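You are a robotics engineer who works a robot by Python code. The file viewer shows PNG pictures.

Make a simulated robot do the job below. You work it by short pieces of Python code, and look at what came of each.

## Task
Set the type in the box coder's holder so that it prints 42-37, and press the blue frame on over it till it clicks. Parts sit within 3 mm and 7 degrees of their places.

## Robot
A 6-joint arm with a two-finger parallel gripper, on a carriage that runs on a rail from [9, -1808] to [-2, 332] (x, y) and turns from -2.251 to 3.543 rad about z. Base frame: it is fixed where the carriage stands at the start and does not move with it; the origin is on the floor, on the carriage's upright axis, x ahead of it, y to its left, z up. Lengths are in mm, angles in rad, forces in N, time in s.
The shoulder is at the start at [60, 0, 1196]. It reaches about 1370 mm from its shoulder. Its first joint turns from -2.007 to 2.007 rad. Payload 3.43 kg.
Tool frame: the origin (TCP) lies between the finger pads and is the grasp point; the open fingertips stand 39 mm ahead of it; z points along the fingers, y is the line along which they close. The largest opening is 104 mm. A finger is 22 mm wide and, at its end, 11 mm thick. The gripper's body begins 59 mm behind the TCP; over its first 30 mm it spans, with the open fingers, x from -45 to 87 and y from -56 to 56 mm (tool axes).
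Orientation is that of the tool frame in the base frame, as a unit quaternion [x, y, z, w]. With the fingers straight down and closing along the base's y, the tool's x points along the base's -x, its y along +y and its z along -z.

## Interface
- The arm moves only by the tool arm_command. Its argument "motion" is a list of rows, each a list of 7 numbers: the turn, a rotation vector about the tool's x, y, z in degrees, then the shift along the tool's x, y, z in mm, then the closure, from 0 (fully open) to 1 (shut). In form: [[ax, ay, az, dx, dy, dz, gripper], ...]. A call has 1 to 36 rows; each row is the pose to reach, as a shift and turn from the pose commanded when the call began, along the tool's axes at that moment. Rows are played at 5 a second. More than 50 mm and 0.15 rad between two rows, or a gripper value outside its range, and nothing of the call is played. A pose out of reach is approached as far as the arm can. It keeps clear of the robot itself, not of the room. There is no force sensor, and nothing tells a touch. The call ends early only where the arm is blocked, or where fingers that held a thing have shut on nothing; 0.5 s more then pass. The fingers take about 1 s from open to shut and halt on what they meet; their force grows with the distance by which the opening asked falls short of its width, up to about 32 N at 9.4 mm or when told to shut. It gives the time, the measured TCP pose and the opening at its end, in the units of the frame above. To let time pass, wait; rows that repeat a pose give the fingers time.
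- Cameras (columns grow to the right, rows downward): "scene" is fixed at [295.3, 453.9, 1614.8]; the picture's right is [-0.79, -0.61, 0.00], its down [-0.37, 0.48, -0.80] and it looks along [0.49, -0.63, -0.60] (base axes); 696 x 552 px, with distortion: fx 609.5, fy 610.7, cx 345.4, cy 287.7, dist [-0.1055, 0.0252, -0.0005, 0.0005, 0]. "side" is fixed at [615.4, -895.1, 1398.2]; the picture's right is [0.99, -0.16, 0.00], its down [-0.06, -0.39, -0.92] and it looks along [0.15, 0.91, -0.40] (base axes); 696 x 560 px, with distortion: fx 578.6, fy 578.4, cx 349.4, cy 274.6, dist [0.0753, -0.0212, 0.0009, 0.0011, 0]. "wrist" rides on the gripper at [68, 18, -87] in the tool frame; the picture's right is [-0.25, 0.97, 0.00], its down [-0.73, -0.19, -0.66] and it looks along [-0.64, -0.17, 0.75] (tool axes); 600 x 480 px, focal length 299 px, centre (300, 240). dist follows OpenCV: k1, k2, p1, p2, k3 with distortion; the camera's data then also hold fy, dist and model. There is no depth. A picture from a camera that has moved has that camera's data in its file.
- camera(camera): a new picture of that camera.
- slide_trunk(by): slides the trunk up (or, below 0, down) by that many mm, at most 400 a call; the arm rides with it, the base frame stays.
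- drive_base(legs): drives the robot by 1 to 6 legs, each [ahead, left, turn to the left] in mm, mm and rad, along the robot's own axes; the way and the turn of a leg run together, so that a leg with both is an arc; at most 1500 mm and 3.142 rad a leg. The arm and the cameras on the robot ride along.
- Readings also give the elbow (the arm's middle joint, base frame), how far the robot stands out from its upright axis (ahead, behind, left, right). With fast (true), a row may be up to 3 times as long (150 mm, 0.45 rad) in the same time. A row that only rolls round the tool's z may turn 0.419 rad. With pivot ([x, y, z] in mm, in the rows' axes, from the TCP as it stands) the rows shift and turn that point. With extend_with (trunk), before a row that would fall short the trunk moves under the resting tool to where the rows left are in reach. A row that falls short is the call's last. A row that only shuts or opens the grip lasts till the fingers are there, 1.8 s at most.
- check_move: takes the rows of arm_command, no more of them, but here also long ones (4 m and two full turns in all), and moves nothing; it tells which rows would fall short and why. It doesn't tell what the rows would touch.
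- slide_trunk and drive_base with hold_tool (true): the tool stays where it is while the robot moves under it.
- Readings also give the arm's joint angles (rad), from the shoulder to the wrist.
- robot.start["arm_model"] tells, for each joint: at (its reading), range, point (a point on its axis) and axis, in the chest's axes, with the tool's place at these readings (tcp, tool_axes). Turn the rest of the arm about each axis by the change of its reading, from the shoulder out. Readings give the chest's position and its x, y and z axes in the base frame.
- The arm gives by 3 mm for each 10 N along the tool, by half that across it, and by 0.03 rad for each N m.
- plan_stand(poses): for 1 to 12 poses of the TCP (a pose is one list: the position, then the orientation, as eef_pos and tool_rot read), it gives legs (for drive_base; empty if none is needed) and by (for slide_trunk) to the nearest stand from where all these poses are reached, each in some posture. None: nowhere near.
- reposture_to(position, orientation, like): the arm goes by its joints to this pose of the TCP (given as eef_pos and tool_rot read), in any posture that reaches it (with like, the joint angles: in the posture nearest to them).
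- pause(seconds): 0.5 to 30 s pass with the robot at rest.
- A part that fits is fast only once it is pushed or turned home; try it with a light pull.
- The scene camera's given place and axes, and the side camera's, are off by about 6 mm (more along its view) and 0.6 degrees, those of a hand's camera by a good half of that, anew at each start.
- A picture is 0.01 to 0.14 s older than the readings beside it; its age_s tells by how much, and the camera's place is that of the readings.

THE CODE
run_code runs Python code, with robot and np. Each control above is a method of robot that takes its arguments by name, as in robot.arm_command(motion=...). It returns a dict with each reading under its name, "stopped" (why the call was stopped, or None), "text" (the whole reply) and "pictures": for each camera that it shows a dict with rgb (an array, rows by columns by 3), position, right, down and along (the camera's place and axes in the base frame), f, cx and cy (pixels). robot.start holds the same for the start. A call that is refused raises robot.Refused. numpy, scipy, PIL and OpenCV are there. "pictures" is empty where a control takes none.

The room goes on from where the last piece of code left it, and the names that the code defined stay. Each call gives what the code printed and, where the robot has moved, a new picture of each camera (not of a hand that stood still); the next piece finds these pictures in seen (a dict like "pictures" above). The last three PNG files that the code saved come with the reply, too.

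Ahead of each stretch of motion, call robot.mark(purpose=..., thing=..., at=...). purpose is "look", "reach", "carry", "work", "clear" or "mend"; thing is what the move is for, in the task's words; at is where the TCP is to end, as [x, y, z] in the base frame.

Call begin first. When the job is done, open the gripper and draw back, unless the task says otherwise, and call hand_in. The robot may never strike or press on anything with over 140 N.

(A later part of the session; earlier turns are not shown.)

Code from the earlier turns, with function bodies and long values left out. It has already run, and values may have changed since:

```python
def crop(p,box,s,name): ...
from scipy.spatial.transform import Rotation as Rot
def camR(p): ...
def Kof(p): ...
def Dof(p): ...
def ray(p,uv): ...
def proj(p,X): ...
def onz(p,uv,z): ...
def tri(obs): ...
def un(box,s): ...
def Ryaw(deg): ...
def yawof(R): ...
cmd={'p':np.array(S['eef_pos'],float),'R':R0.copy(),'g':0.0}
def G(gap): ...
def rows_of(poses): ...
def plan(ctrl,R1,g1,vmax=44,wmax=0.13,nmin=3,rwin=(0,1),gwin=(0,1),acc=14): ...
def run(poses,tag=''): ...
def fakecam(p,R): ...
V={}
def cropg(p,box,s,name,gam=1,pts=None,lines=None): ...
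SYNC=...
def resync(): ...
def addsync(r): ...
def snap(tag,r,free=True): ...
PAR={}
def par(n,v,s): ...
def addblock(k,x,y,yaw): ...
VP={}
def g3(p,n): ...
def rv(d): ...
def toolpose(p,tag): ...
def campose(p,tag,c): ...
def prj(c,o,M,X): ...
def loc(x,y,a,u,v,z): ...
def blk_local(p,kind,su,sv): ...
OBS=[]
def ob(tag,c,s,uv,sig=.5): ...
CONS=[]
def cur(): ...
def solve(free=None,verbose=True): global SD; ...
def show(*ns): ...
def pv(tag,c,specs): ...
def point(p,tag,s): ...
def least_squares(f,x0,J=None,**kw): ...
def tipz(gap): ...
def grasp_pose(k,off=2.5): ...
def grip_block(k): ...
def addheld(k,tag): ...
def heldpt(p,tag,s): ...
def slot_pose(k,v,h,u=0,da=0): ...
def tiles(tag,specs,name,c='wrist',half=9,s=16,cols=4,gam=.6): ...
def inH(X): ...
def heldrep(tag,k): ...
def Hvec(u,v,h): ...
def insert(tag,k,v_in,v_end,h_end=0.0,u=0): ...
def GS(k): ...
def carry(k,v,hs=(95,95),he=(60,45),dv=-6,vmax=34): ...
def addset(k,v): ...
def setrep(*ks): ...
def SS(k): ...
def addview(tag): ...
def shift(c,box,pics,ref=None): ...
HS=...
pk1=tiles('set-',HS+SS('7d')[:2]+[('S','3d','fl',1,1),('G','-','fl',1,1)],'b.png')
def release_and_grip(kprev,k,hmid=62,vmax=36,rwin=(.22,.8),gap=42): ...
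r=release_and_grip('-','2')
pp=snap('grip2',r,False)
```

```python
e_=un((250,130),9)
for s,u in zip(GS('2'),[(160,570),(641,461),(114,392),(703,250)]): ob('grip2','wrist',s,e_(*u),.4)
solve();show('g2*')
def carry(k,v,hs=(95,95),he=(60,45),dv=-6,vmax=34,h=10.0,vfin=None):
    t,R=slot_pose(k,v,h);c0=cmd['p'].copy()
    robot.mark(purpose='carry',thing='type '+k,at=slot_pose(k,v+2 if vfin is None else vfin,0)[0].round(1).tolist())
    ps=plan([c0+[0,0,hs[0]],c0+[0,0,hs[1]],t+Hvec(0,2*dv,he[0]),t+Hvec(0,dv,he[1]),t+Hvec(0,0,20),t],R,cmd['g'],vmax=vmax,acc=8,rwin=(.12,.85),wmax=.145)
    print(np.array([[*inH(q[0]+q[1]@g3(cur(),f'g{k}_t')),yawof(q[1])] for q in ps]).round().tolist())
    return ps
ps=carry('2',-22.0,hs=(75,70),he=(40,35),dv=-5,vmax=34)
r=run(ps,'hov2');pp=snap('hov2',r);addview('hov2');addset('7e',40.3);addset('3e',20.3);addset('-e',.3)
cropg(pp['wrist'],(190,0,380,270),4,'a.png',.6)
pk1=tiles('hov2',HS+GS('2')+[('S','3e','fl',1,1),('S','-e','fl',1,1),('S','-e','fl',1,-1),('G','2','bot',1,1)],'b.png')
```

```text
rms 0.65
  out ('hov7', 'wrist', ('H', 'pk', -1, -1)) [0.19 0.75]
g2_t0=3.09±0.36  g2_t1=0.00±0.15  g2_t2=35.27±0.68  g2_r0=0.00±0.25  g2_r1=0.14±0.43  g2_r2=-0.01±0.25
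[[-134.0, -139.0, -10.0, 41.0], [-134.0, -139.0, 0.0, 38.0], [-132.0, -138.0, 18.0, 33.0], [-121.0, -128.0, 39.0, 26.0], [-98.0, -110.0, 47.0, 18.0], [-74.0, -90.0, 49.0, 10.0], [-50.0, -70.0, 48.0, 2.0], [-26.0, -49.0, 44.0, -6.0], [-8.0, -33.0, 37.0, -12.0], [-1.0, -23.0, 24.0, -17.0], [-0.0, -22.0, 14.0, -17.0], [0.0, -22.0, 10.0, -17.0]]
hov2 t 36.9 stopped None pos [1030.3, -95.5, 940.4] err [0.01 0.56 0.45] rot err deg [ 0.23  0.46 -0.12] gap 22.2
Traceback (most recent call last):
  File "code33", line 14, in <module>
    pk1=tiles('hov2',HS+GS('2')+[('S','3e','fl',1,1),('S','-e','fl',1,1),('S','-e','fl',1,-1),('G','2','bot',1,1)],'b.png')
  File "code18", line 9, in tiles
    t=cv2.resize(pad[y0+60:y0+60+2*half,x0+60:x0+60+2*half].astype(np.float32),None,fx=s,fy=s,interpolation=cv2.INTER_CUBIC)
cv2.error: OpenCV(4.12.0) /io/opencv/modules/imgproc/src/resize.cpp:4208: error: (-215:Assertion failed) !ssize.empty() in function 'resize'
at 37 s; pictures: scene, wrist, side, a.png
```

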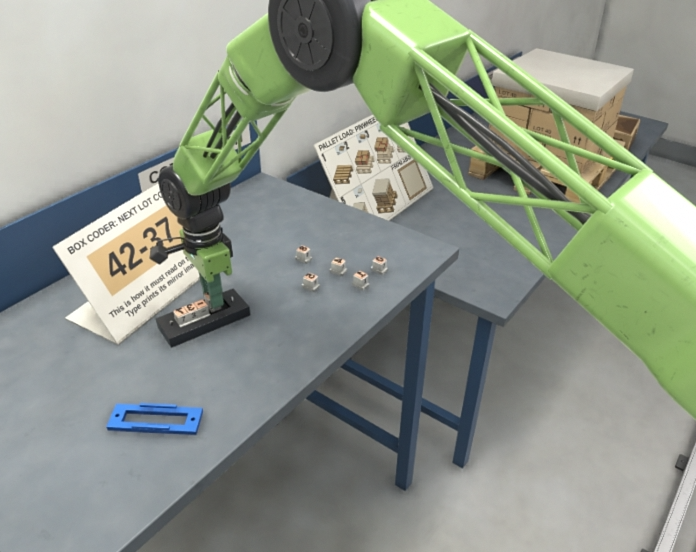

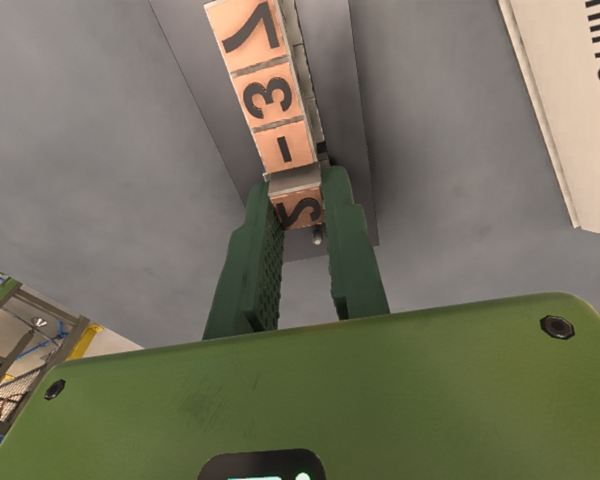

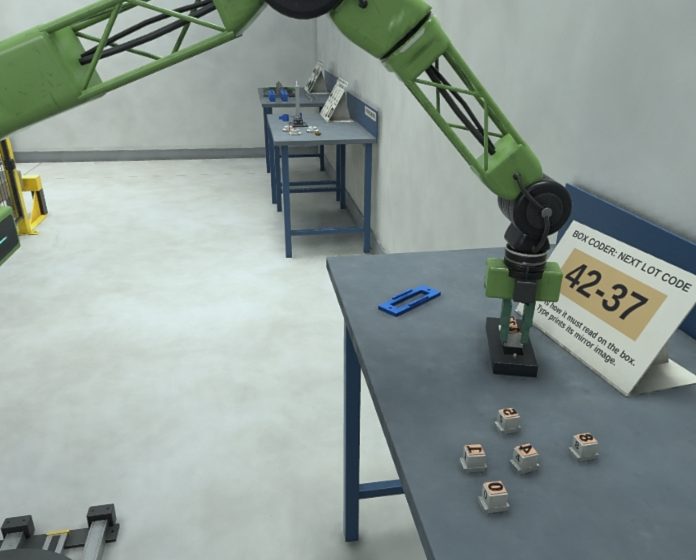

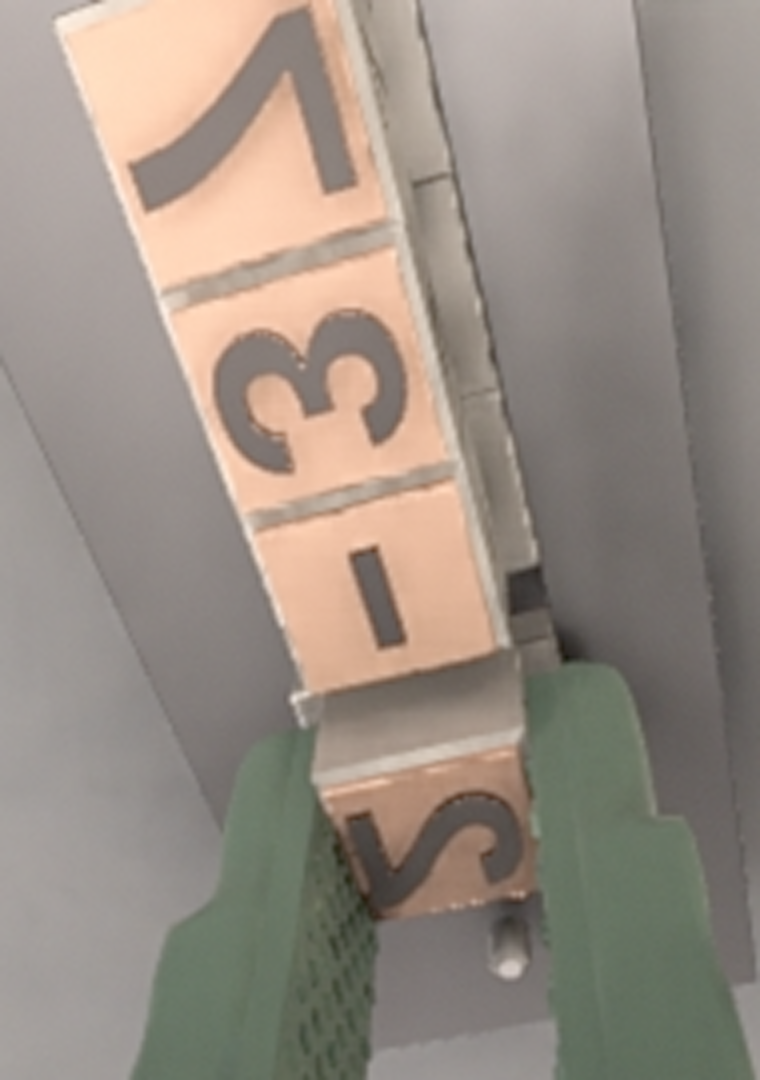

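```python
from scipy.ndimage import map_coordinates, gaussian_filter1d
def profile(tag,A3,B3,c='wrist',w=8,ch=None):
    p=cur();o,M=campose(p,tag,c);a,b=prj(c,o,M,np.array([A3,B3]));d=(b-a)/np.linalg.norm(b-a);n=np.array([-d[1],d[0]])
    im=V[tag][0][c]['rgb'].astype(float);im=im.mean(2) if ch is None else ch(im)
    t=np.linspace(0,1,60);s=np.arange(-w,w+.01,.1)
    Q=a+(b-a)*t[:,None,None]+n*s[None,:,None]
    return s,map_coordinates(im,[Q[...,1],Q[...,0]],order=3,mode='nearest').mean(0),(a+b)/2,n,(a,b)
def Hpt(p,u,v,h): return loc(p['hx'],p['hy'],p['hyaw'],u,v,p['zt']+p['Hh']+h)
def lineob(tag,c,fa,uv,sig,bias=None):
    def cfn(p):
        o,M=campose(p,tag,c);a,b=prj(c,o,M,np.array(fa(p)));d=(b-a)/np.linalg.norm(b-a)
        return ((uv-a)@np.array([-d[1],d[0]])-(p[bias] if bias else 0))/sig
    GEN.setdefault(tag+'L',[]).append(cfn)
GEN={}
for n in('eL','eR','eP'): par(n,0,.7)
def holder_edges(tag,vblk):
    p=cur();out=[]
    for nm,key,sg,segs in(('eL','HW',-1,[(8,20),(20,32),(32,44),(44,54)]),('eR','HW',1,[(-25,-8),(-8,8),(8,24),(24,40),(40,54)]),('eP','PW',1,[(17,28),(34,48)])):
        for v0,v1 in segs:
            if vblk+v1>(76 if key=='HW' else 49) or vblk+v0<-77: continue
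            s,pr,m,n,(a,b)=profile(tag,Hpt(p,sg*p[key]/2,vblk+v0,0),Hpt(p,sg*p[key]/2,vblk+v1,0),w=7)
            if min(a[1],b[1])<2: continue
            rd=gaussian_filter1d(pr,6,order=2)*100;rd[np.abs(s)>3.5]=-9;i=np.argmax(rd)
            out.append((nm,v0,round(s[i],1),round(rd[i],1)))
            if rd[i]>2: lineob(tag,'wrist',lambda p,key=key,sg=sg:(Hpt(p,sg*p[key]/2,-50,0),Hpt(p,sg*p[key]/2,20,0)),m+n*s[i],.3,nm)
    print(tag,out)
def solve(free=None,verbose=True):
    names=[n for n in PAR if free is None or n in free];base=cur()
    mu=np.array([PAR[n][1] for n in names]);sg=np.array([PAR[n][2] for n in names])
    groups={}
    for o in OBS: groups.setdefault((o[0],o[1]),[]).append(o)
    gen={**GEN,**{f'c{i}':[c] for i,c in enumerate(CONS)}}
    class T(dict):
        def __getitem__(s,k): used.add(k);return dict.__getitem__(s,k)
    def gres(p,key):
        if key in gen: return np.array([x for c in gen[key] for x in np.atleast_1d(c(p))])
        g=groups[key];o,M=campose(p,*key)
        return ((prj(key[1],o,M,np.array([point(p,key[0],q[2]) for q in g]))-np.array([q[3] for q in g]))/np.array([q[4] for q in g])[:,None]).ravel()
    keys=list(groups)+list(gen);dep={};sl={};n0=0
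    for k in keys:
        used=set();m=len(gres(T(base),k));dep[k]=used;sl[k]=slice(n0,n0+m);n0+=m
    x=np.array([base[n] for n in names])
    for it in range(12):
        p={**base,**dict(zip(names,x))};f0=np.concatenate([gres(p,k) for k in keys]+[(x-mu)/sg])
        if it<3:
            Jm=np.zeros((len(f0),len(x)))
            for j,n in enumerate(names):
                p[n]+=1e-4
                for k in keys:
                    if n in dep[k]: Jm[sl[k],j]=(gres(p,k)-f0[sl[k]])/1e-4
                p[n]-=1e-4;Jm[n0+j,j]=1/sg[j]
        wt=(1+(f0/2)**2)**-.25 if it else np.ones(len(f0));wt[n0:]=1
        Jw=Jm*wt[:,None];Hs=Jw.T@Jw;dx=np.linalg.solve(Hs,-Jw.T@(f0*wt));x=x+dx
        if np.abs(dx).max()<.004: break
    for n,v in zip(names,x): PAR[n][0]=v
    global SD;SD=dict(zip(names,np.sqrt(np.diag(np.linalg.inv(Hs)))))
    if verbose:
        print('rms',np.sqrt(np.mean(f0[:n0]**2)).round(2))
        for k in groups:
            for q,e in zip(groups[k],f0[sl[k]].reshape(-1,2)):
                if np.abs(e).max()>2.8: print('  out',q[:3],e*q[4])
        for k in gen:
            if np.abs(f0[sl[k]]).max()>2.8: print('  out',k,f0[sl[k]])
for t,v in(('hov3',16.4),('set3',20.5),('hov-',-3),('set-',.5)): holder_edges(t,v)
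pk1=tiles('hov2',[('H','top',1,-1),('H','pin',0,-1),('S','7e','top',-1,1),('S','-e','top',1,-1)]+GS('2')+[('S','3e','fl',1,1),('S','-e','fl',1,1),('S','-e','fl',1,-1),('G','2','bot',1,1)],'b.png')
```

```text
hov3 [('eL', 8, np.float64(-0.0), np.float64(12.1)), ('eL', 20, np.float64(-0.0), np.float64(16.7)), ('eL', 32, np.float64(-0.1), np.float64(18.5)), ('eL', 44, np.float64(-0.1), np.float64(20.9)), ('eR', -25, np.float64(0.2), np.float64(3.9)), ('eR', -8, np.float64(0.8), np.float64(6.3)), ('eR', 8, np.float64(0.1), np.float64(7.6)), ('eR', 24, np.float64(-0.0), np.float64(16.4)), ('eR', 40, np.float64(-0.1), np.float64(23.4)), ('eP', 17, np.float64(-0.0), np.float64(29.0))]
set3 [('eL', 8, np.float64(0.1), np.float64(11.0)), ('eL', 20, np.float64(0.1), np.float64(14.8)), ('eL', 32, np.float64(-0.0), np.float64(18.0)), ('eL', 44, np.float64(-0.1), np.float64(19.0)), ('eR', -25, np.float64(1.4), np.float64(2.2)), ('eR', -8, np.float64(1.2), np.float64(5.4)), ('eR', 8, np.float64(0.4), np.float64(7.5)), ('eR', 24, np.float64(0.2), np.float64(16.4)), ('eR', 40, np.float64(0.2), np.float64(21.5)), ('eP', 17, np.float64(0.2), np.float64(29.0))]
hov- [('eL', 8, np.float64(0.1), np.float64(12.1)), ('eL', 20, np.float64(-0.0), np.float64(14.9)), ('eL', 32, np.float64(-0.0), np.float64(17.6)), ('eL', 44, np.float64(-0.0), np.float64(20.8)), ('eR', -25, np.float64(0.2), np.float64(3.8)), ('eR', -8, np.float64(0.8), np.float64(7.9)), ('eR', 8, np.float64(0.1), np.float64(7.5)), ('eR', 24, np.float64(-0.0), np.float64(15.2)), ('eR', 40, np.float64(-0.1), np.float64(23.5)), ('eP', 17, np.float64(-0.4), np.float64(29.7)), ('eP', 34, np.float64(-0.2), np.float64(37.0))]
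set- [('eL', 8, np.float64(0.1), np.float64(12.3)), ('eL', 20, np.float64(0.1), np.float64(15.1)), ('eL', 32, np.float64(-0.0), np.float64(17.1)), ('eL', 44, np.float64(-0.1), np.float64(20.4)), ('eR', -25, np.float64(0.6), np.float64(2.6)), ('eR', -8, np.float64(0.8), np.float64(5.0)), ('eR', 8, np.float64(0.3), np.float64(8.9)), ('eR', 24, np.float64(0.1), np.float64(15.2)), ('eR', 40, np.float64(0.2), np.float64(23.7)), ('eP', 17, np.float64(-0.1), np.float64(28.7)), ('eP', 34, np.float64(-0.2), np.float64(37.4))]
at 37 s; pictures: b.png
```

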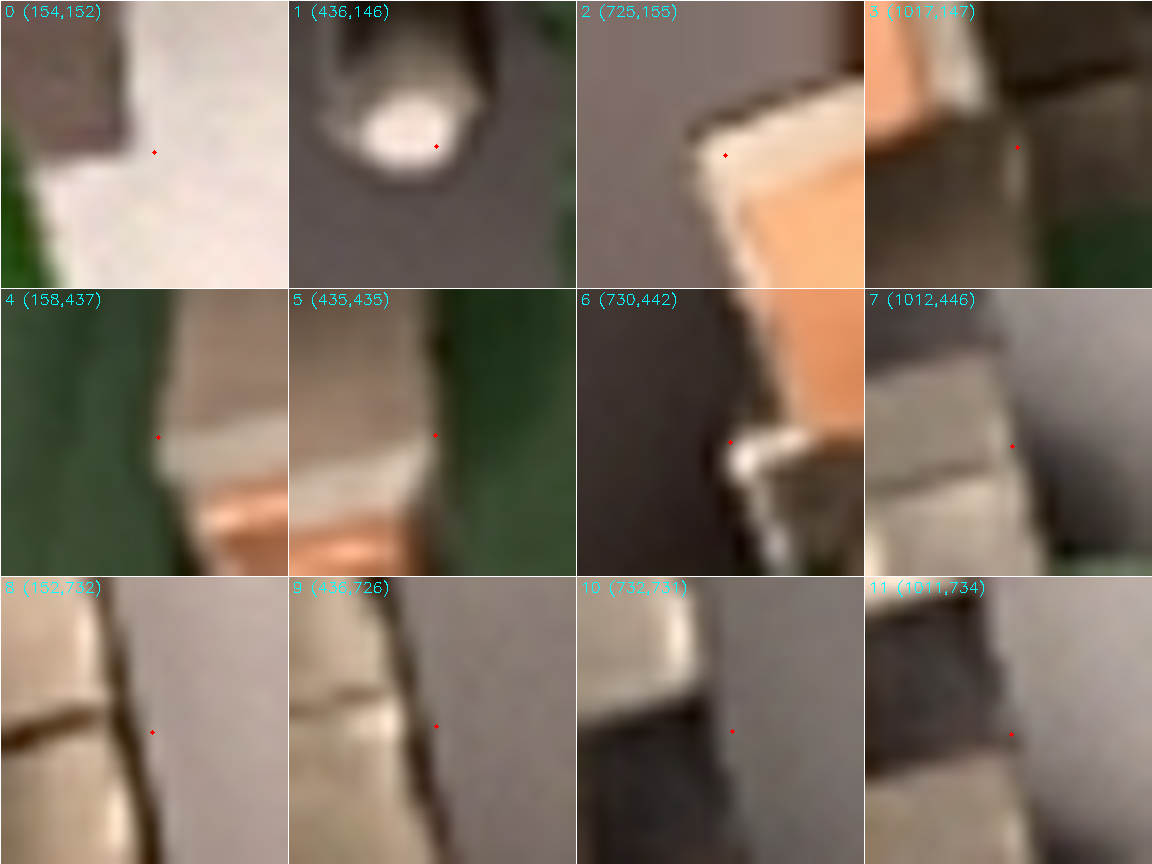

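```python
pk1({0:(131,152),1:(408,133),2:(692,143),4:(156,437),5:(436,434),6:(726,443),7:(1011,449),8:(108,716),9:(398,700),10:(701,695),11:(1011,746)},.3)
for j in range(3): PAR[f'hov2_t{j}'][2]=1.2
CONS.append(lambda p:[(p['b7ex']-p['b7dx'])/.1,(p['b7ey']-p['b7dy'])/.1,(p['b7ea']-p['b7da'])/.2])
solve();holder_edges('hov2',-22.5);solve();setrep('7e','3e','-e');heldrep('hov2','2');show('hov2*','bw','PL','PW','fd','e*')
```

```text
rms 0.67
hov2 [('eL', 8, np.float64(0.1), np.float64(12.7)), ('eL', 20, np.float64(0.1), np.float64(15.2)), ('eL', 32, np.float64(-0.0), np.float64(17.0)), ('eL', 44, np.float64(-0.1), np.float64(18.5)), ('eR', -25, np.float64(0.3), np.float64(4.7)), ('eR', -8, np.float64(1.0), np.float64(6.8)), ('eR', 8, np.float64(0.3), np.float64(9.0)), ('eR', 24, np.float64(0.2), np.float64(13.9)), ('eR', 40, np.float64(0.1), np.float64(22.7)), ('eP', 17, np.float64(0.2), np.float64(31.1)), ('eP', 34, np.float64(-0.5), np.float64(43.2))]
rms 0.67
7e [ 0.19 40.26] 0.01
3e [-0.11 20.45] -0.02
-e [0.06 0.7 ] 0.4
foot corners (u,v,h) [[-14.84, -11.9, 11.09], [15.6, -12.08, 10.77], [15.49, -31.88, 10.76], [-14.95, -31.7, 11.07]] centre [  0.32 -21.89  10.92] yaw -0.33
PL=100.90±0.23  PW=31.22±0.10  bw=19.80±0.08  fd=30.45±0.10  hov2_t0=0.66±0.25  hov2_r0=0.11±0.13  hov2_t1=-0.67±0.27  hov2_r1=0.03±0.15  hov2_t2=0.31±0.27  hov2_r2=-0.00±0.08  hov2_g=0.00±0.30  eL=-0.01±0.13  eR=0.46±0.14  eP=-0.05±0.15
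at 37 s; pictures: none, as the robot has not moved
```

```python
r=insert('hov2','2',-20.6,-18.2,h_end=0);pp=snap('set2',r,False);addview('set2');addset('7f',40.3);addset('3f',20.5);addset('-f',.7)
for j in range(3): PAR[f'set2_t{j}'][2]=1.2
cropg(pp['wrist'],(190,0,380,270),4,'a.png',.6)
pk1=tiles('set2',[('H','top',1,-1),('H','pin',0,-1),('S','7f','top',-1,1),('S','7f','top',1,1),('H','pk',-1,1),('H','pk',-1,-1),('S','3f','fl',1,1),('S','-f','fl',1,1),('G','2','fl',1,1)],'b.png')
```

```text
foot corners (u,v,h) [[-14.84, -11.9, 11.09], [15.6, -12.08, 10.77], [15.49, -31.88, 10.76], [-14.95, -31.7, 11.07]] centre [  0.32 -21.89  10.92] yaw -0.33
set2 t 38.5 stopped None pos [1029.6, -93.7, 929.5] err [-1.48 -1.26  0.47] rot err deg [-0.23  0.12  0.03] gap 22.2
at 38 s; pictures: scene, wrist, side, a.png, b.png
```

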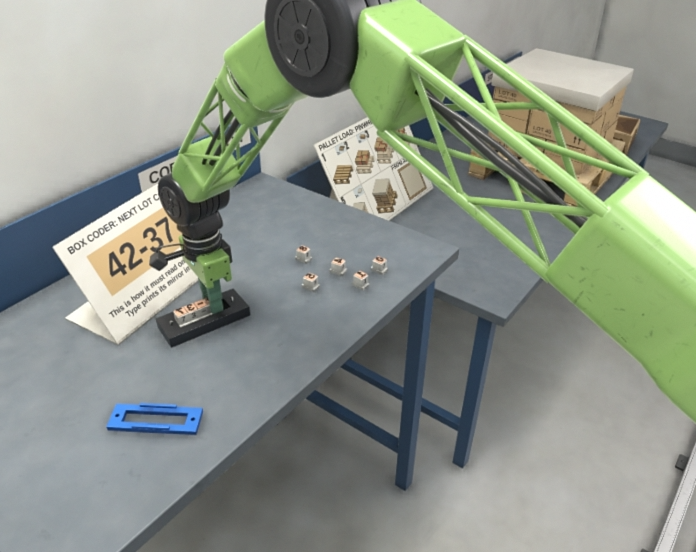

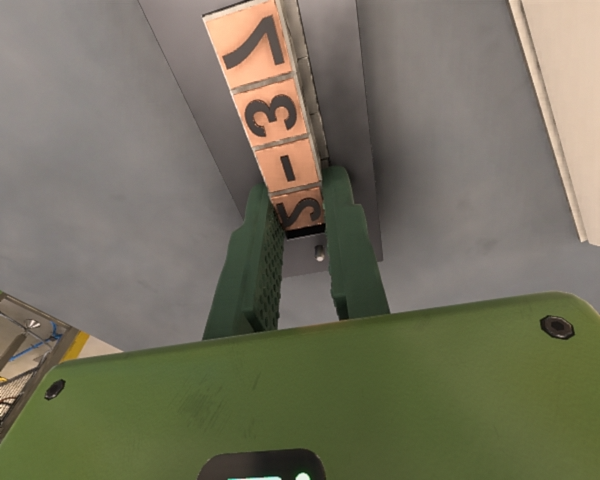

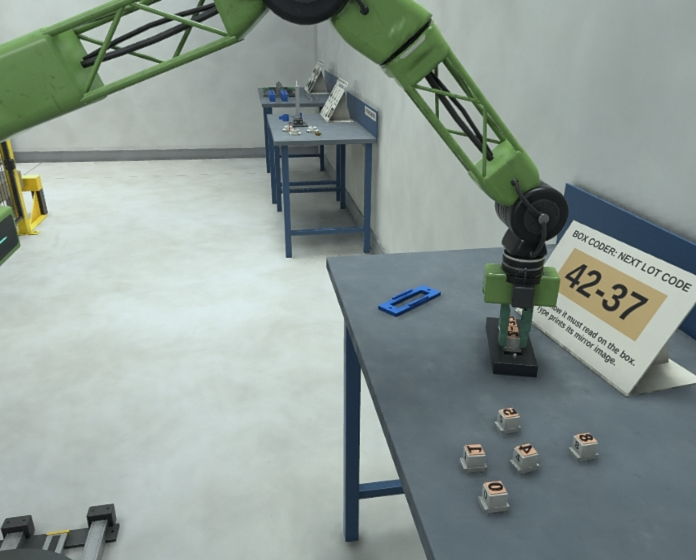

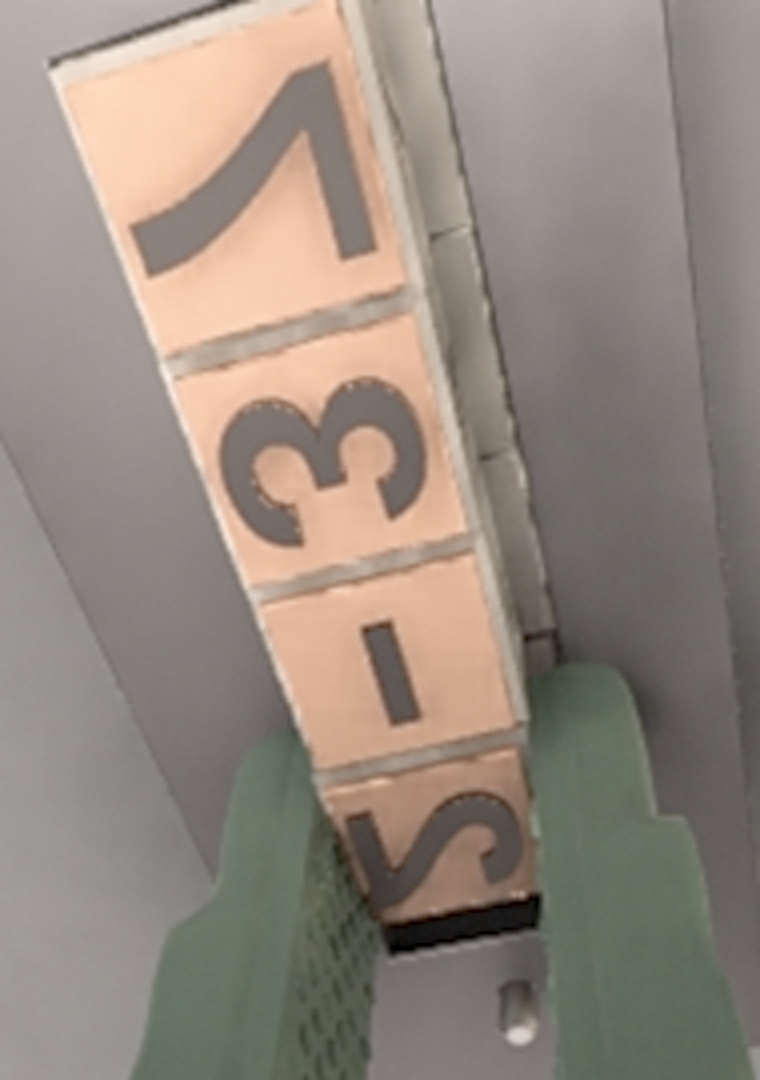

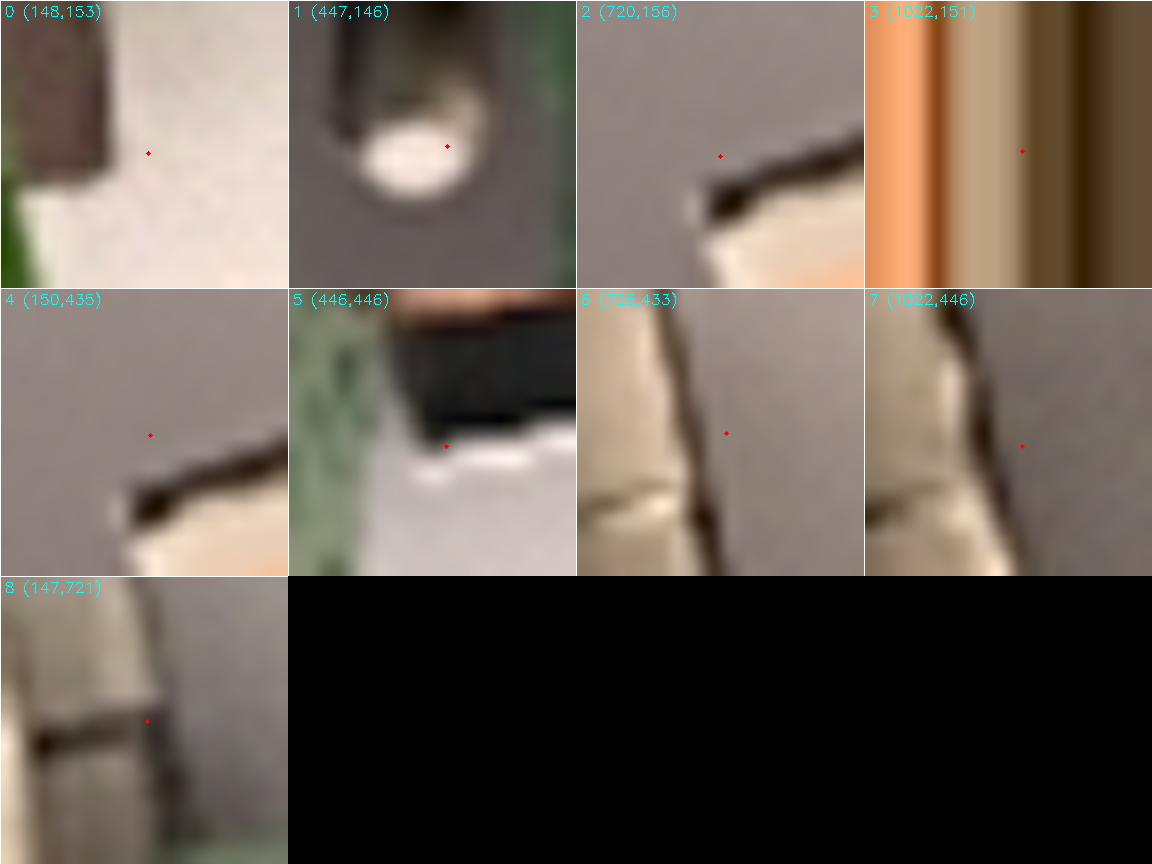

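```python
pk1({0:(113,178),1:(415,160),2:(699,236),4:(128,503),5:(423,460),6:(686,505),7:(976,493),8:(146,722)},.3)
solve();holder_edges('set2',-19);solve();setrep('7f','3f','-f');heldrep('set2','2');show('set2*','bw','PL','PW','fd','b4*','b1*','b8*','b5*')
cropg(pp['side'],(480,305,550,385),14,'a.png',.6)
```

```text
rms 0.67
set2 [('eL', 8, np.float64(0.2), np.float64(11.3)), ('eL', 20, np.float64(0.2), np.float64(15.0)), ('eL', 32, np.float64(0.1), np.float64(16.6)), ('eL', 44, np.float64(-0.0), np.float64(18.8)), ('eR', -25, np.float64(0.3), np.float64(4.9)), ('eR', -8, np.float64(0.7), np.float64(6.6)), ('eR', 8, np.float64(0.1), np.float64(7.2)), ('eR', 24, np.float64(-0.0), np.float64(14.1)), ('eR', 40, np.float64(-0.0), np.float64(23.7)), ('eP', 17, np.float64(0.1), np.float64(22.8)), ('eP', 34, np.float64(-0.5), np.float64(41.5))]
rms 0.67
  out set3L [ 0.1   0.16 -0.11 -0.38  2.82  2.24 -0.34 -0.89 -0.77  0.53]
7f [ 0.12 40.24] 0.01
3f [-0.02 20.2 ] 0.01
-f [-0.17  0.61] 0.01
foot corners (u,v,h) [[-15.53, -9.4, 0.28], [14.91, -9.32, 0.16], [14.96, -29.11, 0.23], [-15.48, -29.2, 0.35]] centre [ -0.28 -19.26   0.25] yaw 0.15
PL=100.91±0.23  PW=31.20±0.09  bw=19.80±0.08  fd=30.44±0.10  b5x=946.67±0.49  b5y=-273.31±0.62  b5a=5.52±1.18  b1x=872.27±0.99  b1y=-338.94±1.12  b1a=0.00±30.00  b4x=936.62±0.64  b4y=-347.87±0.79  b4a=11.03±1.11  b8x=1022.27±0.62  b8y=-337.81±0.76  b8a=3.47±1.81  set2_t0=1.38±0.24  set2_r0=0.18±0.12  set2_t1=0.42±0.24  set2_r1=0.06±0.15  set2_t2=0.54±0.25  set2_r2=0.01±0.08  set2_g=0.00±0.30
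at 38 s; pictures: a.png
```

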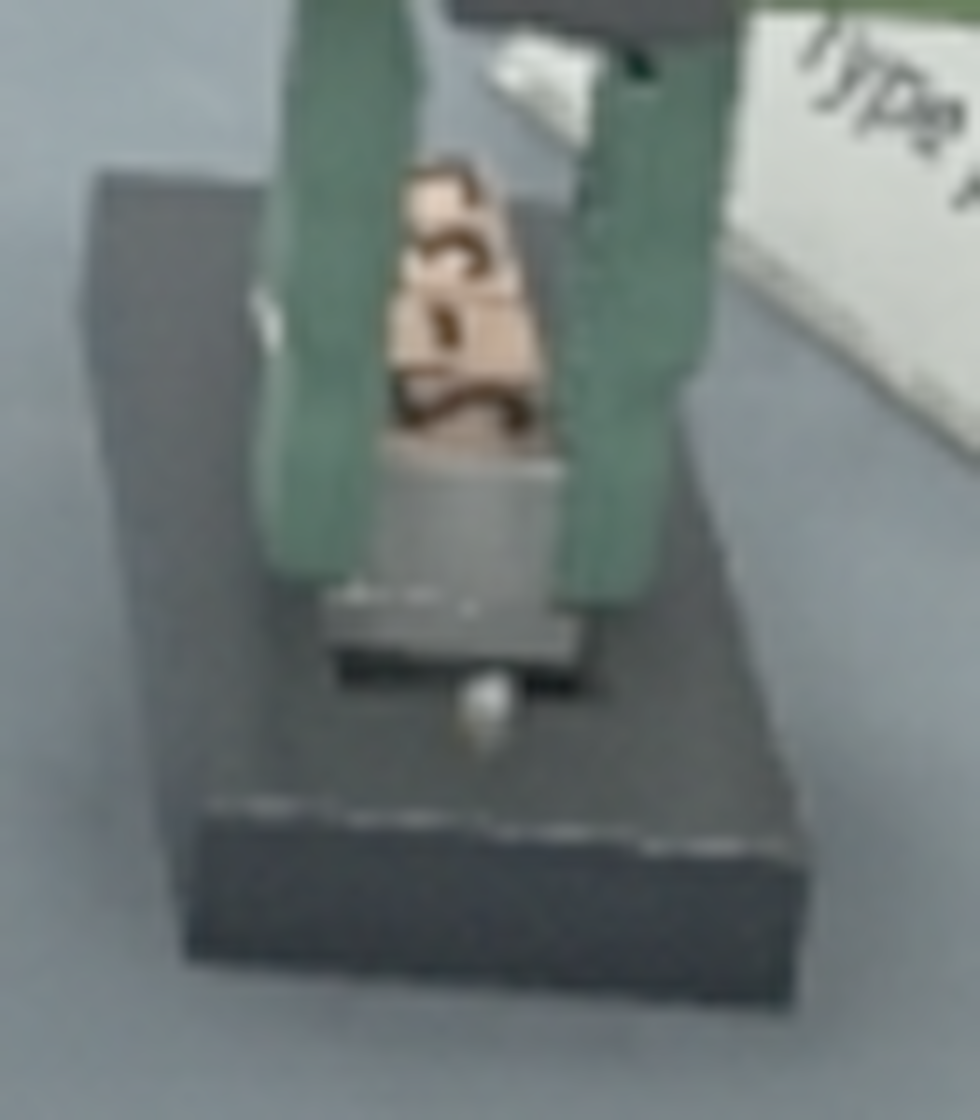

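```python
r=release_and_grip('2','4',hmid=68,vmax=42);pp=snap('grip4',r,False);addview('grip4');addheld('4','grip4')
cropg(pp['wrist'],(250,130,350,240),9,'a.png',.7,pts=pv('grip4','wrist',GS('4')))
cropg(pp['scene'],(145,275,275,365),8,'b.png',.8)
```

```text
open2 t 39.2 stopped None pos [1029.5, -92.7, 929.4] err [-1.58 -0.26  0.37] rot err deg [-0.23  0.12  0.03] gap 33.9
[(-0.0, -0.0, 4.0, -17), (-0.0, -0.0, 16.0, -17), (-2.0, -6.0, 35.0, -17), (-10.0, -26.0, 51.0, -15), (-21.0, -59.0, 59.0, -12), (-36.0, -98.0, 63.0, -8), (-50.0, -137.0, 64.0, -4), (-64.0, -176.0, 63.0, 1), (-78.0, -215.0, 59.0, 5), (-90.0, -246.0, 47.0, 8), (-94.0, -257.0, 23.0, 11), (-94.0, -258.0, 3.0, 11), (-94.0, -258.0, -9.0, 11), (-94.0, -258.0, -13.0, 11)]
grip4 t 41.9 stopped None pos [940.5, -342.4, 968.4] err [ 3.4   7.92 52.46] rot err deg [ 0.15  0.18 -2.35] gap 41.2
at 42 s; pictures: scene, wrist, side, a.png, b.png
```

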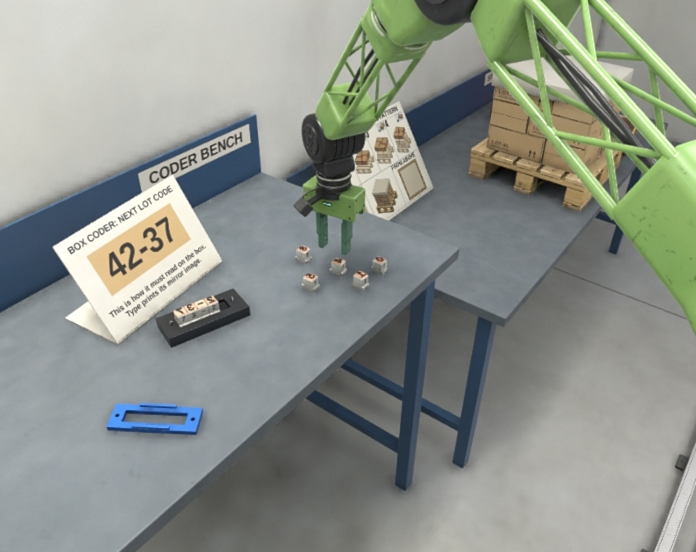

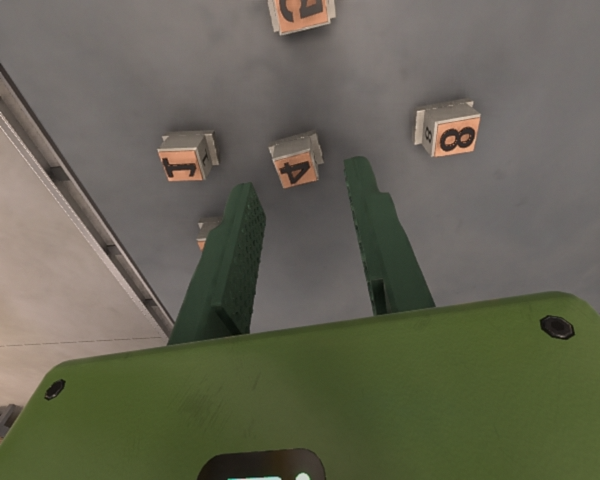

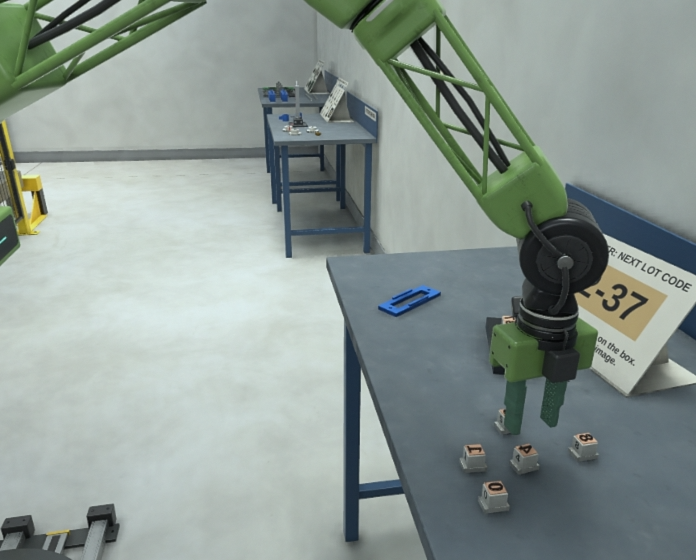

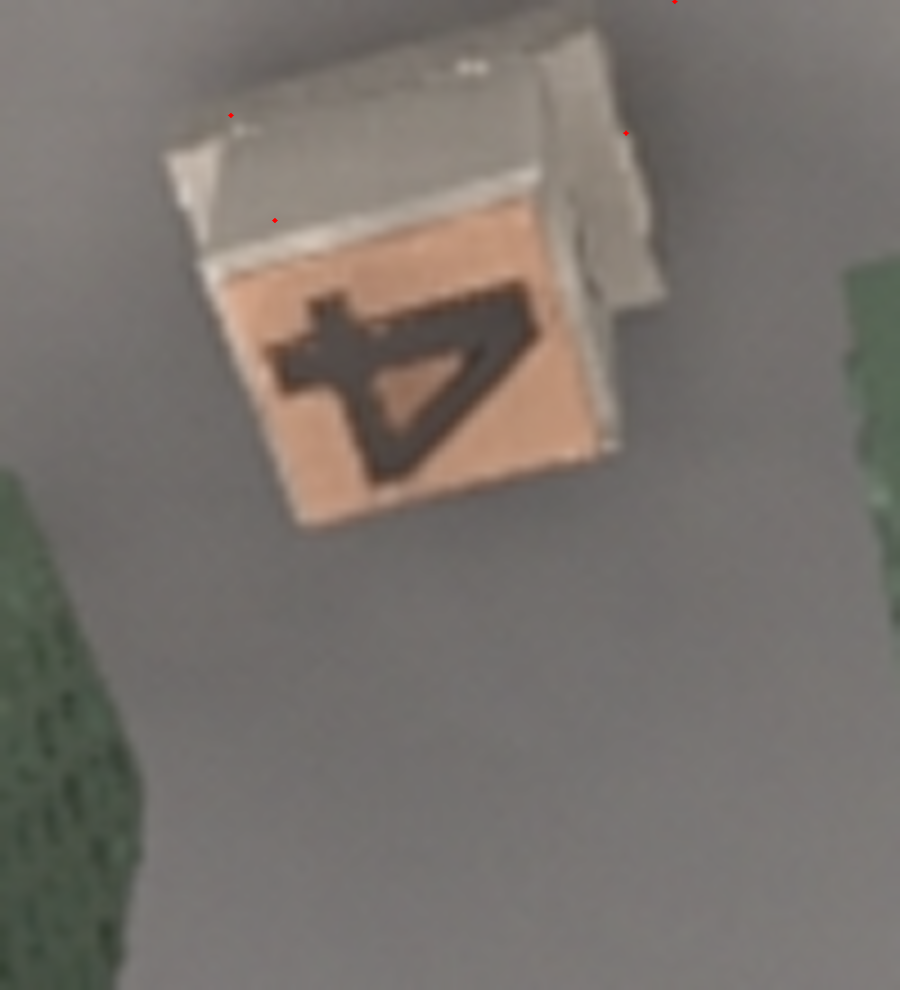

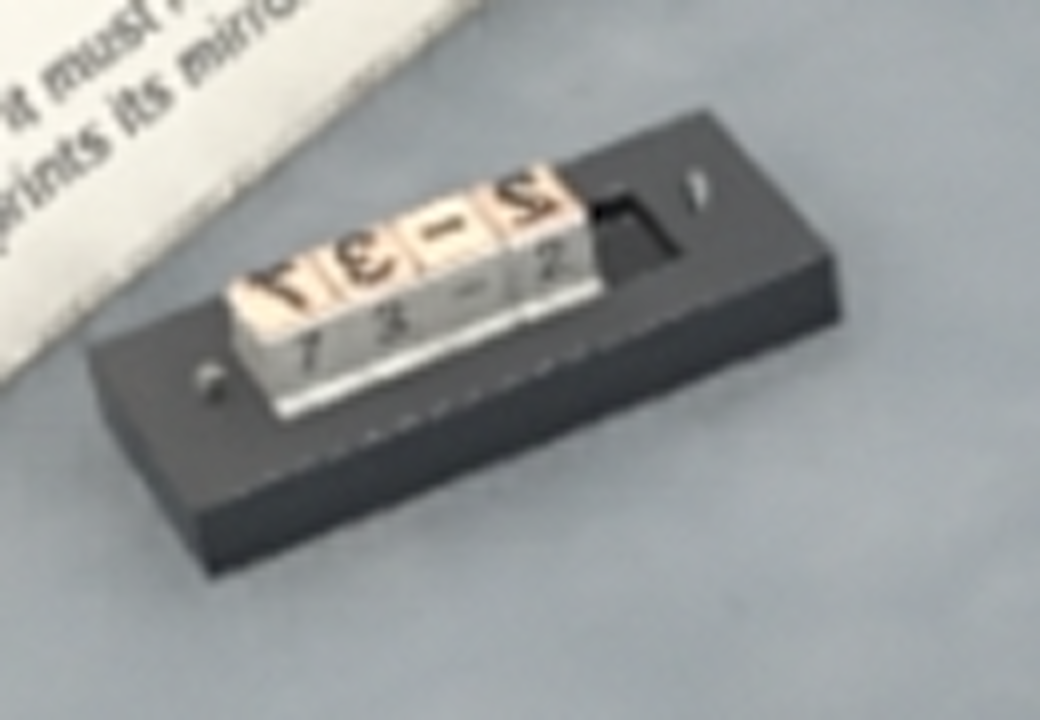

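```python
print(r['text'])
```

```text
t: 41.9
eef_pos: [940.5, -342.4, 968.4]
tool_rot: [0.652, 0.759, 0.0, -0.002]
finger_gap: 41.2
joint angles: [0.372, 1.035, 0.0, 1.417, 0.003, 0.693, 1.047]
elbow: [634.3, -226.2, 1504.6]
out of reach, approached as far as the arm can: row 11 (row 11: the arm would meet the robot's body; short by 19.0 mm and 0.035 rad)
joints allow a turn about the tool's z of: [1.92, -4.014]
trunk travel left (down, up): [-811.0, 179.0]
robot x, y, heading: [-2.7, 1.1, 0.005]
stands out: [1013.0, 247.0, 563.0, 2039.0]
chest position: [-0.5, 0.2, 1195.4]
chest axes: [[1.0, 0.0, 0.0], [0.0, 1.0, 0.0001], [0.0, -0.0001, 1.0]]
at 42 s; pictures: none, as the robot has not moved
```

```python
# undo the premature 'held' record
CONS.pop()
for n in [n for n in PAR if n.startswith('g4_') or n.startswith('grip4_')]: PAR.pop(n)
V['pre4']=V.pop('grip4');VP.pop('grip4');addview('pre4')
e_=un((250,130),9)
for s,u in [(('top',-1,1),(199,261)),(('top',1,1),(541,161)),(('top',1,-1),(622,449)),(('fl',-1,1),(163,157)),(('fl',1,1),(596,27)),(('fl',1,-1),(668,298))]: ob('pre4','wrist',('B','4',*s),e_(*u),.4)
solve();show('b4*','pre4*')
a,R=toolpose(cur(),'pre4');print(a,np.degrees(Rot.from_matrix(R@Ryaw(yawof(R)).T).as_rotvec()),yawof(R))
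SYNC_old=SYNC;SYNC=[]
cmd['p']=a.copy();cmd['R']=Ryaw(yawof(R));cmd['g']=G(42);addsync(r)
g,R=grasp_pose('4',3.0)
ps=plan([g+[0,0,32],g],R,G(40),vmax=20,acc=8,rwin=(0,.6))
print(robot.check_move(motion=rows_of(ps))['text'])
Q=lambda R:Rot.from_matrix(R).as_quat().round(4).tolist()
print(robot.plan_stand(poses=[[*g.tolist(),*Q(R)],[1025,-113,925,*Q(Ryaw(-17.5))],[915,138,910,*Q(Ryaw(-55))],[1038,-72,915,*Q(Ryaw(-17.5))]])['text'])
```

```text
rms 0.67
  out set3L [ 0.1   0.16 -0.11 -0.38  2.82  2.24 -0.34 -0.89 -0.77  0.53]
b4x=936.36±0.46  b4y=-348.47±0.56  b4a=10.63±0.40  pre4_t0=0.11±0.44  pre4_r0=0.05±0.16  pre4_t1=0.34±0.49  pre4_r1=-0.00±0.16  pre4_t2=-0.37±0.51  pre4_r2=0.01±0.17  pre4_g=0.00±0.30
[ 940.61 -342.06  968.03] [ 0.21  0.18 -0.  ] 8.608091443228318
would fall short: row 2, 3, 4, 5, 6 (row 2: the arm would meet the robot's body; short by 10.0 mm and 0.017 rad; no clear posture reaches the last pose from here; it does with the tool turned by [-0.052, 0.262, 0.0] rad about the base axes; with extend_with the robot looks for a place from which the rows are in reach)
legs: [[0.3, -69.7, 0.0]]
by: 0.0
at 42 s; pictures: scene, wrist, side
```

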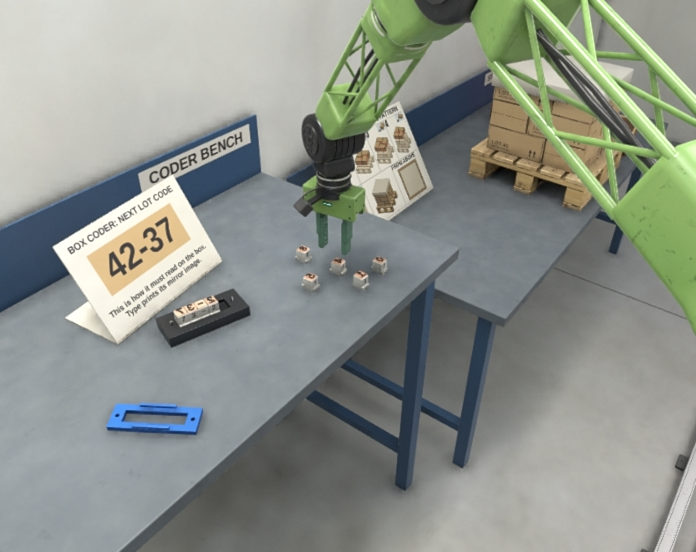

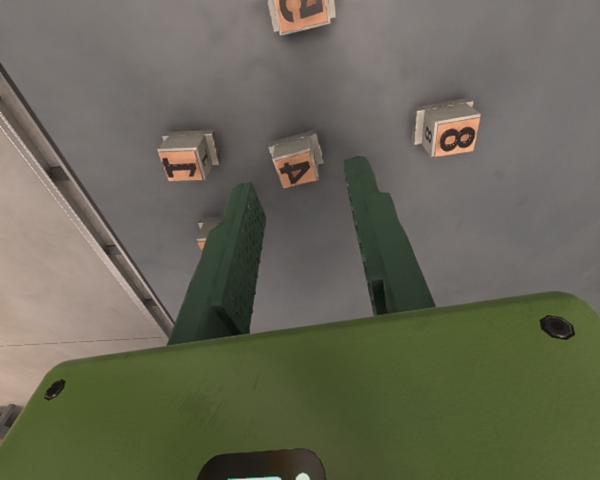

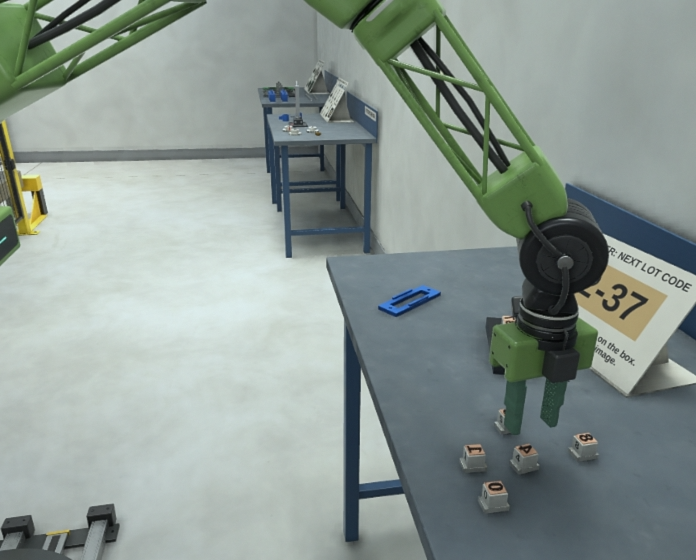

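```python
robot.mark(purpose='reach',thing='type 4',at=g.round(1).tolist())
r=robot.drive_base(legs=[[0.3,-69.7,0.0]],hold_tool=True);print(r['text'])
pp=snap('pre4b',r,False);addview('pre4b')
for j in range(3): PAR[f'pre4b_t{j}'][2]=2
SP=[('B','4',*s) for s in [('top',-1,1),('top',1,1),('top',1,-1),('fl',-1,1),('fl',1,1),('fl',1,-1)]]
pk1=tiles('pre4b',SP,'a.png',cols=3)
```

```text
t: 43.8
eef_pos: [939.2, -344.1, 966.4]
tool_rot: [0.652, 0.758, 0.0, -0.002]
finger_gap: 41.2
joint angles: [0.3, 1.011, 0.0, 1.491, 0.002, 0.644, 1.119]
elbow: [642.7, -254.6, 1522.6]
trunk travel left (down, up): [-811.0, 179.0]
robot x, y, heading: [1.2, -68.6, -0.002]
stands out: [1010.0, 247.0, 634.0, 1967.0]
chest position: [0.5, -71.0, 1195.7]
chest axes: [[1.0, 0.0001, 0.0], [-0.0001, 1.0, 0.0002], [0.0, -0.0002, 1.0]]
at 44 s; pictures: scene, wrist, side, a.png
```

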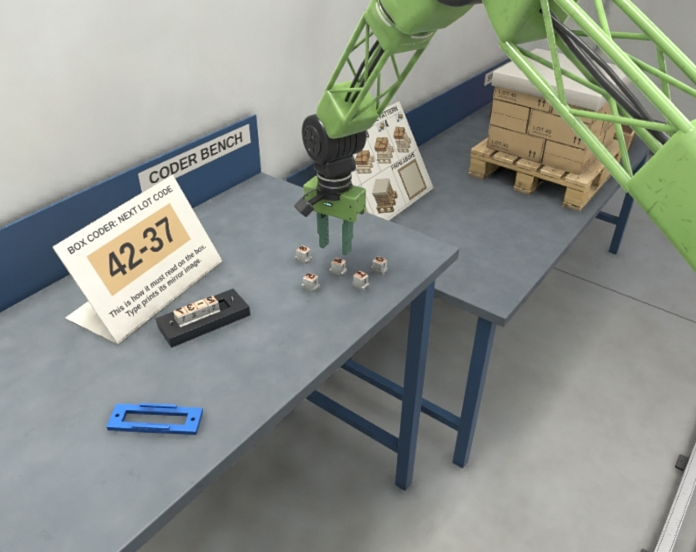

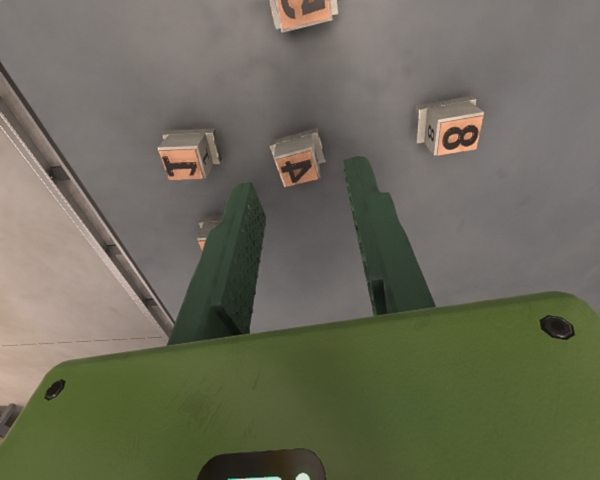

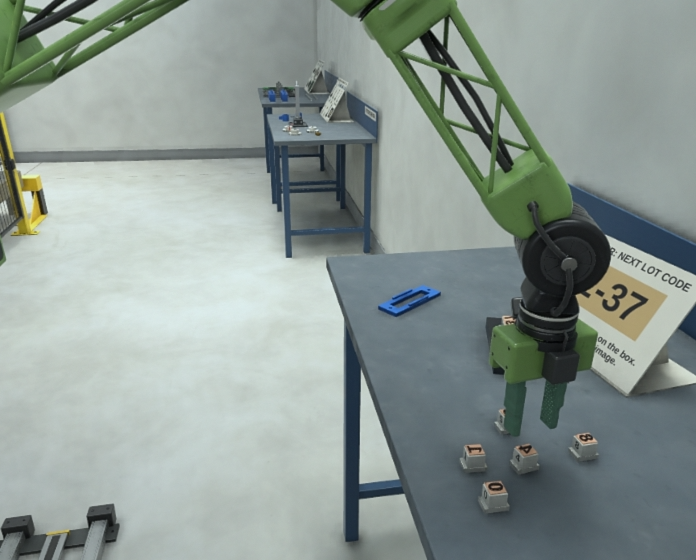

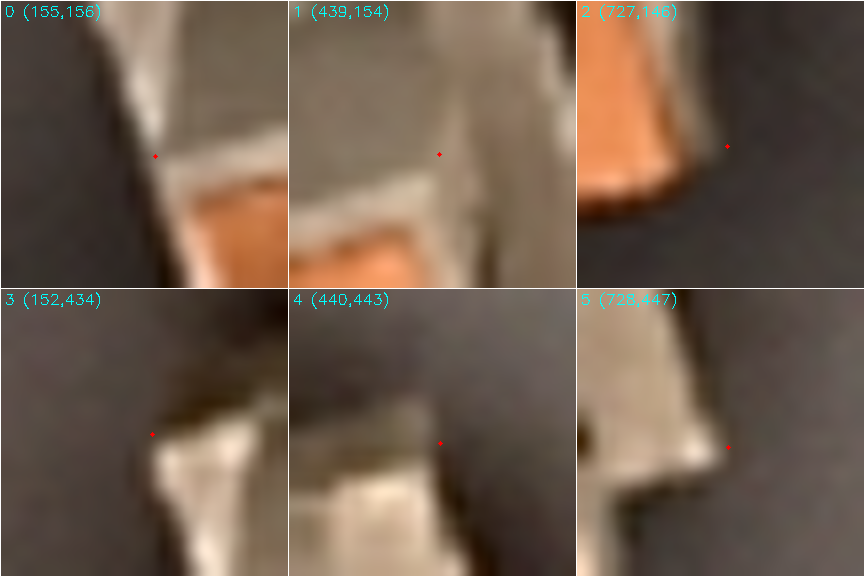

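```python
pk1({0:(153,170),1:(432,170),2:(718,155),3:(148,448),4:(431,464),5:(720,464)},.35)
solve();a,R=toolpose(cur(),'pre4b');print(a,yawof(R))
SYNC=[];cmd['p']=a.copy();cmd['R']=Ryaw(yawof(R));cmd['g']=G(42);addsync(r)
_run=run
def run(poses,tag='',check=True):
    if check and len(poses)>1:
        t=robot.check_move(motion=rows_of(poses))['text']
        assert t.startswith('every row'),t
    r=_run(poses,tag)
    assert 'out of reach' not in r['text'] and r['stopped'] is None,r['text']
    return r
g,R=grasp_pose('4',3.2);g=g+[0,0,.3]
robot.mark(purpose='reach',thing='type 4',at=g.round(1).tolist())
ps=plan([g+[0,0,32],g],R,G(42),vmax=20,acc=8,rwin=(0,.6))+[(g,R,G(42)),(g,R,G(13))]
r=run(ps,'grip4');pp=snap('grip4',r,True);addview('grip4');addheld('4','grip4')
cropg(pp['wrist'],(250,130,350,240),9,'a.png',.7,pts=pv('grip4','wrist',GS('4')))
```

```text
rms 0.67
  out set3L [ 0.1   0.16 -0.11 -0.38  2.82  2.24 -0.34 -0.89 -0.77  0.53]
[ 939.5  -343.27  967.24] 8.545805055479104
grip4 t 46.2 stopped None pos [935.7, -350.9, 915.2] err [-1.22  0.77 -1.06] rot err deg [ 0.22  0.26 -0.17] gap 22.2
at 46 s; pictures: scene, wrist, side, a.png
```

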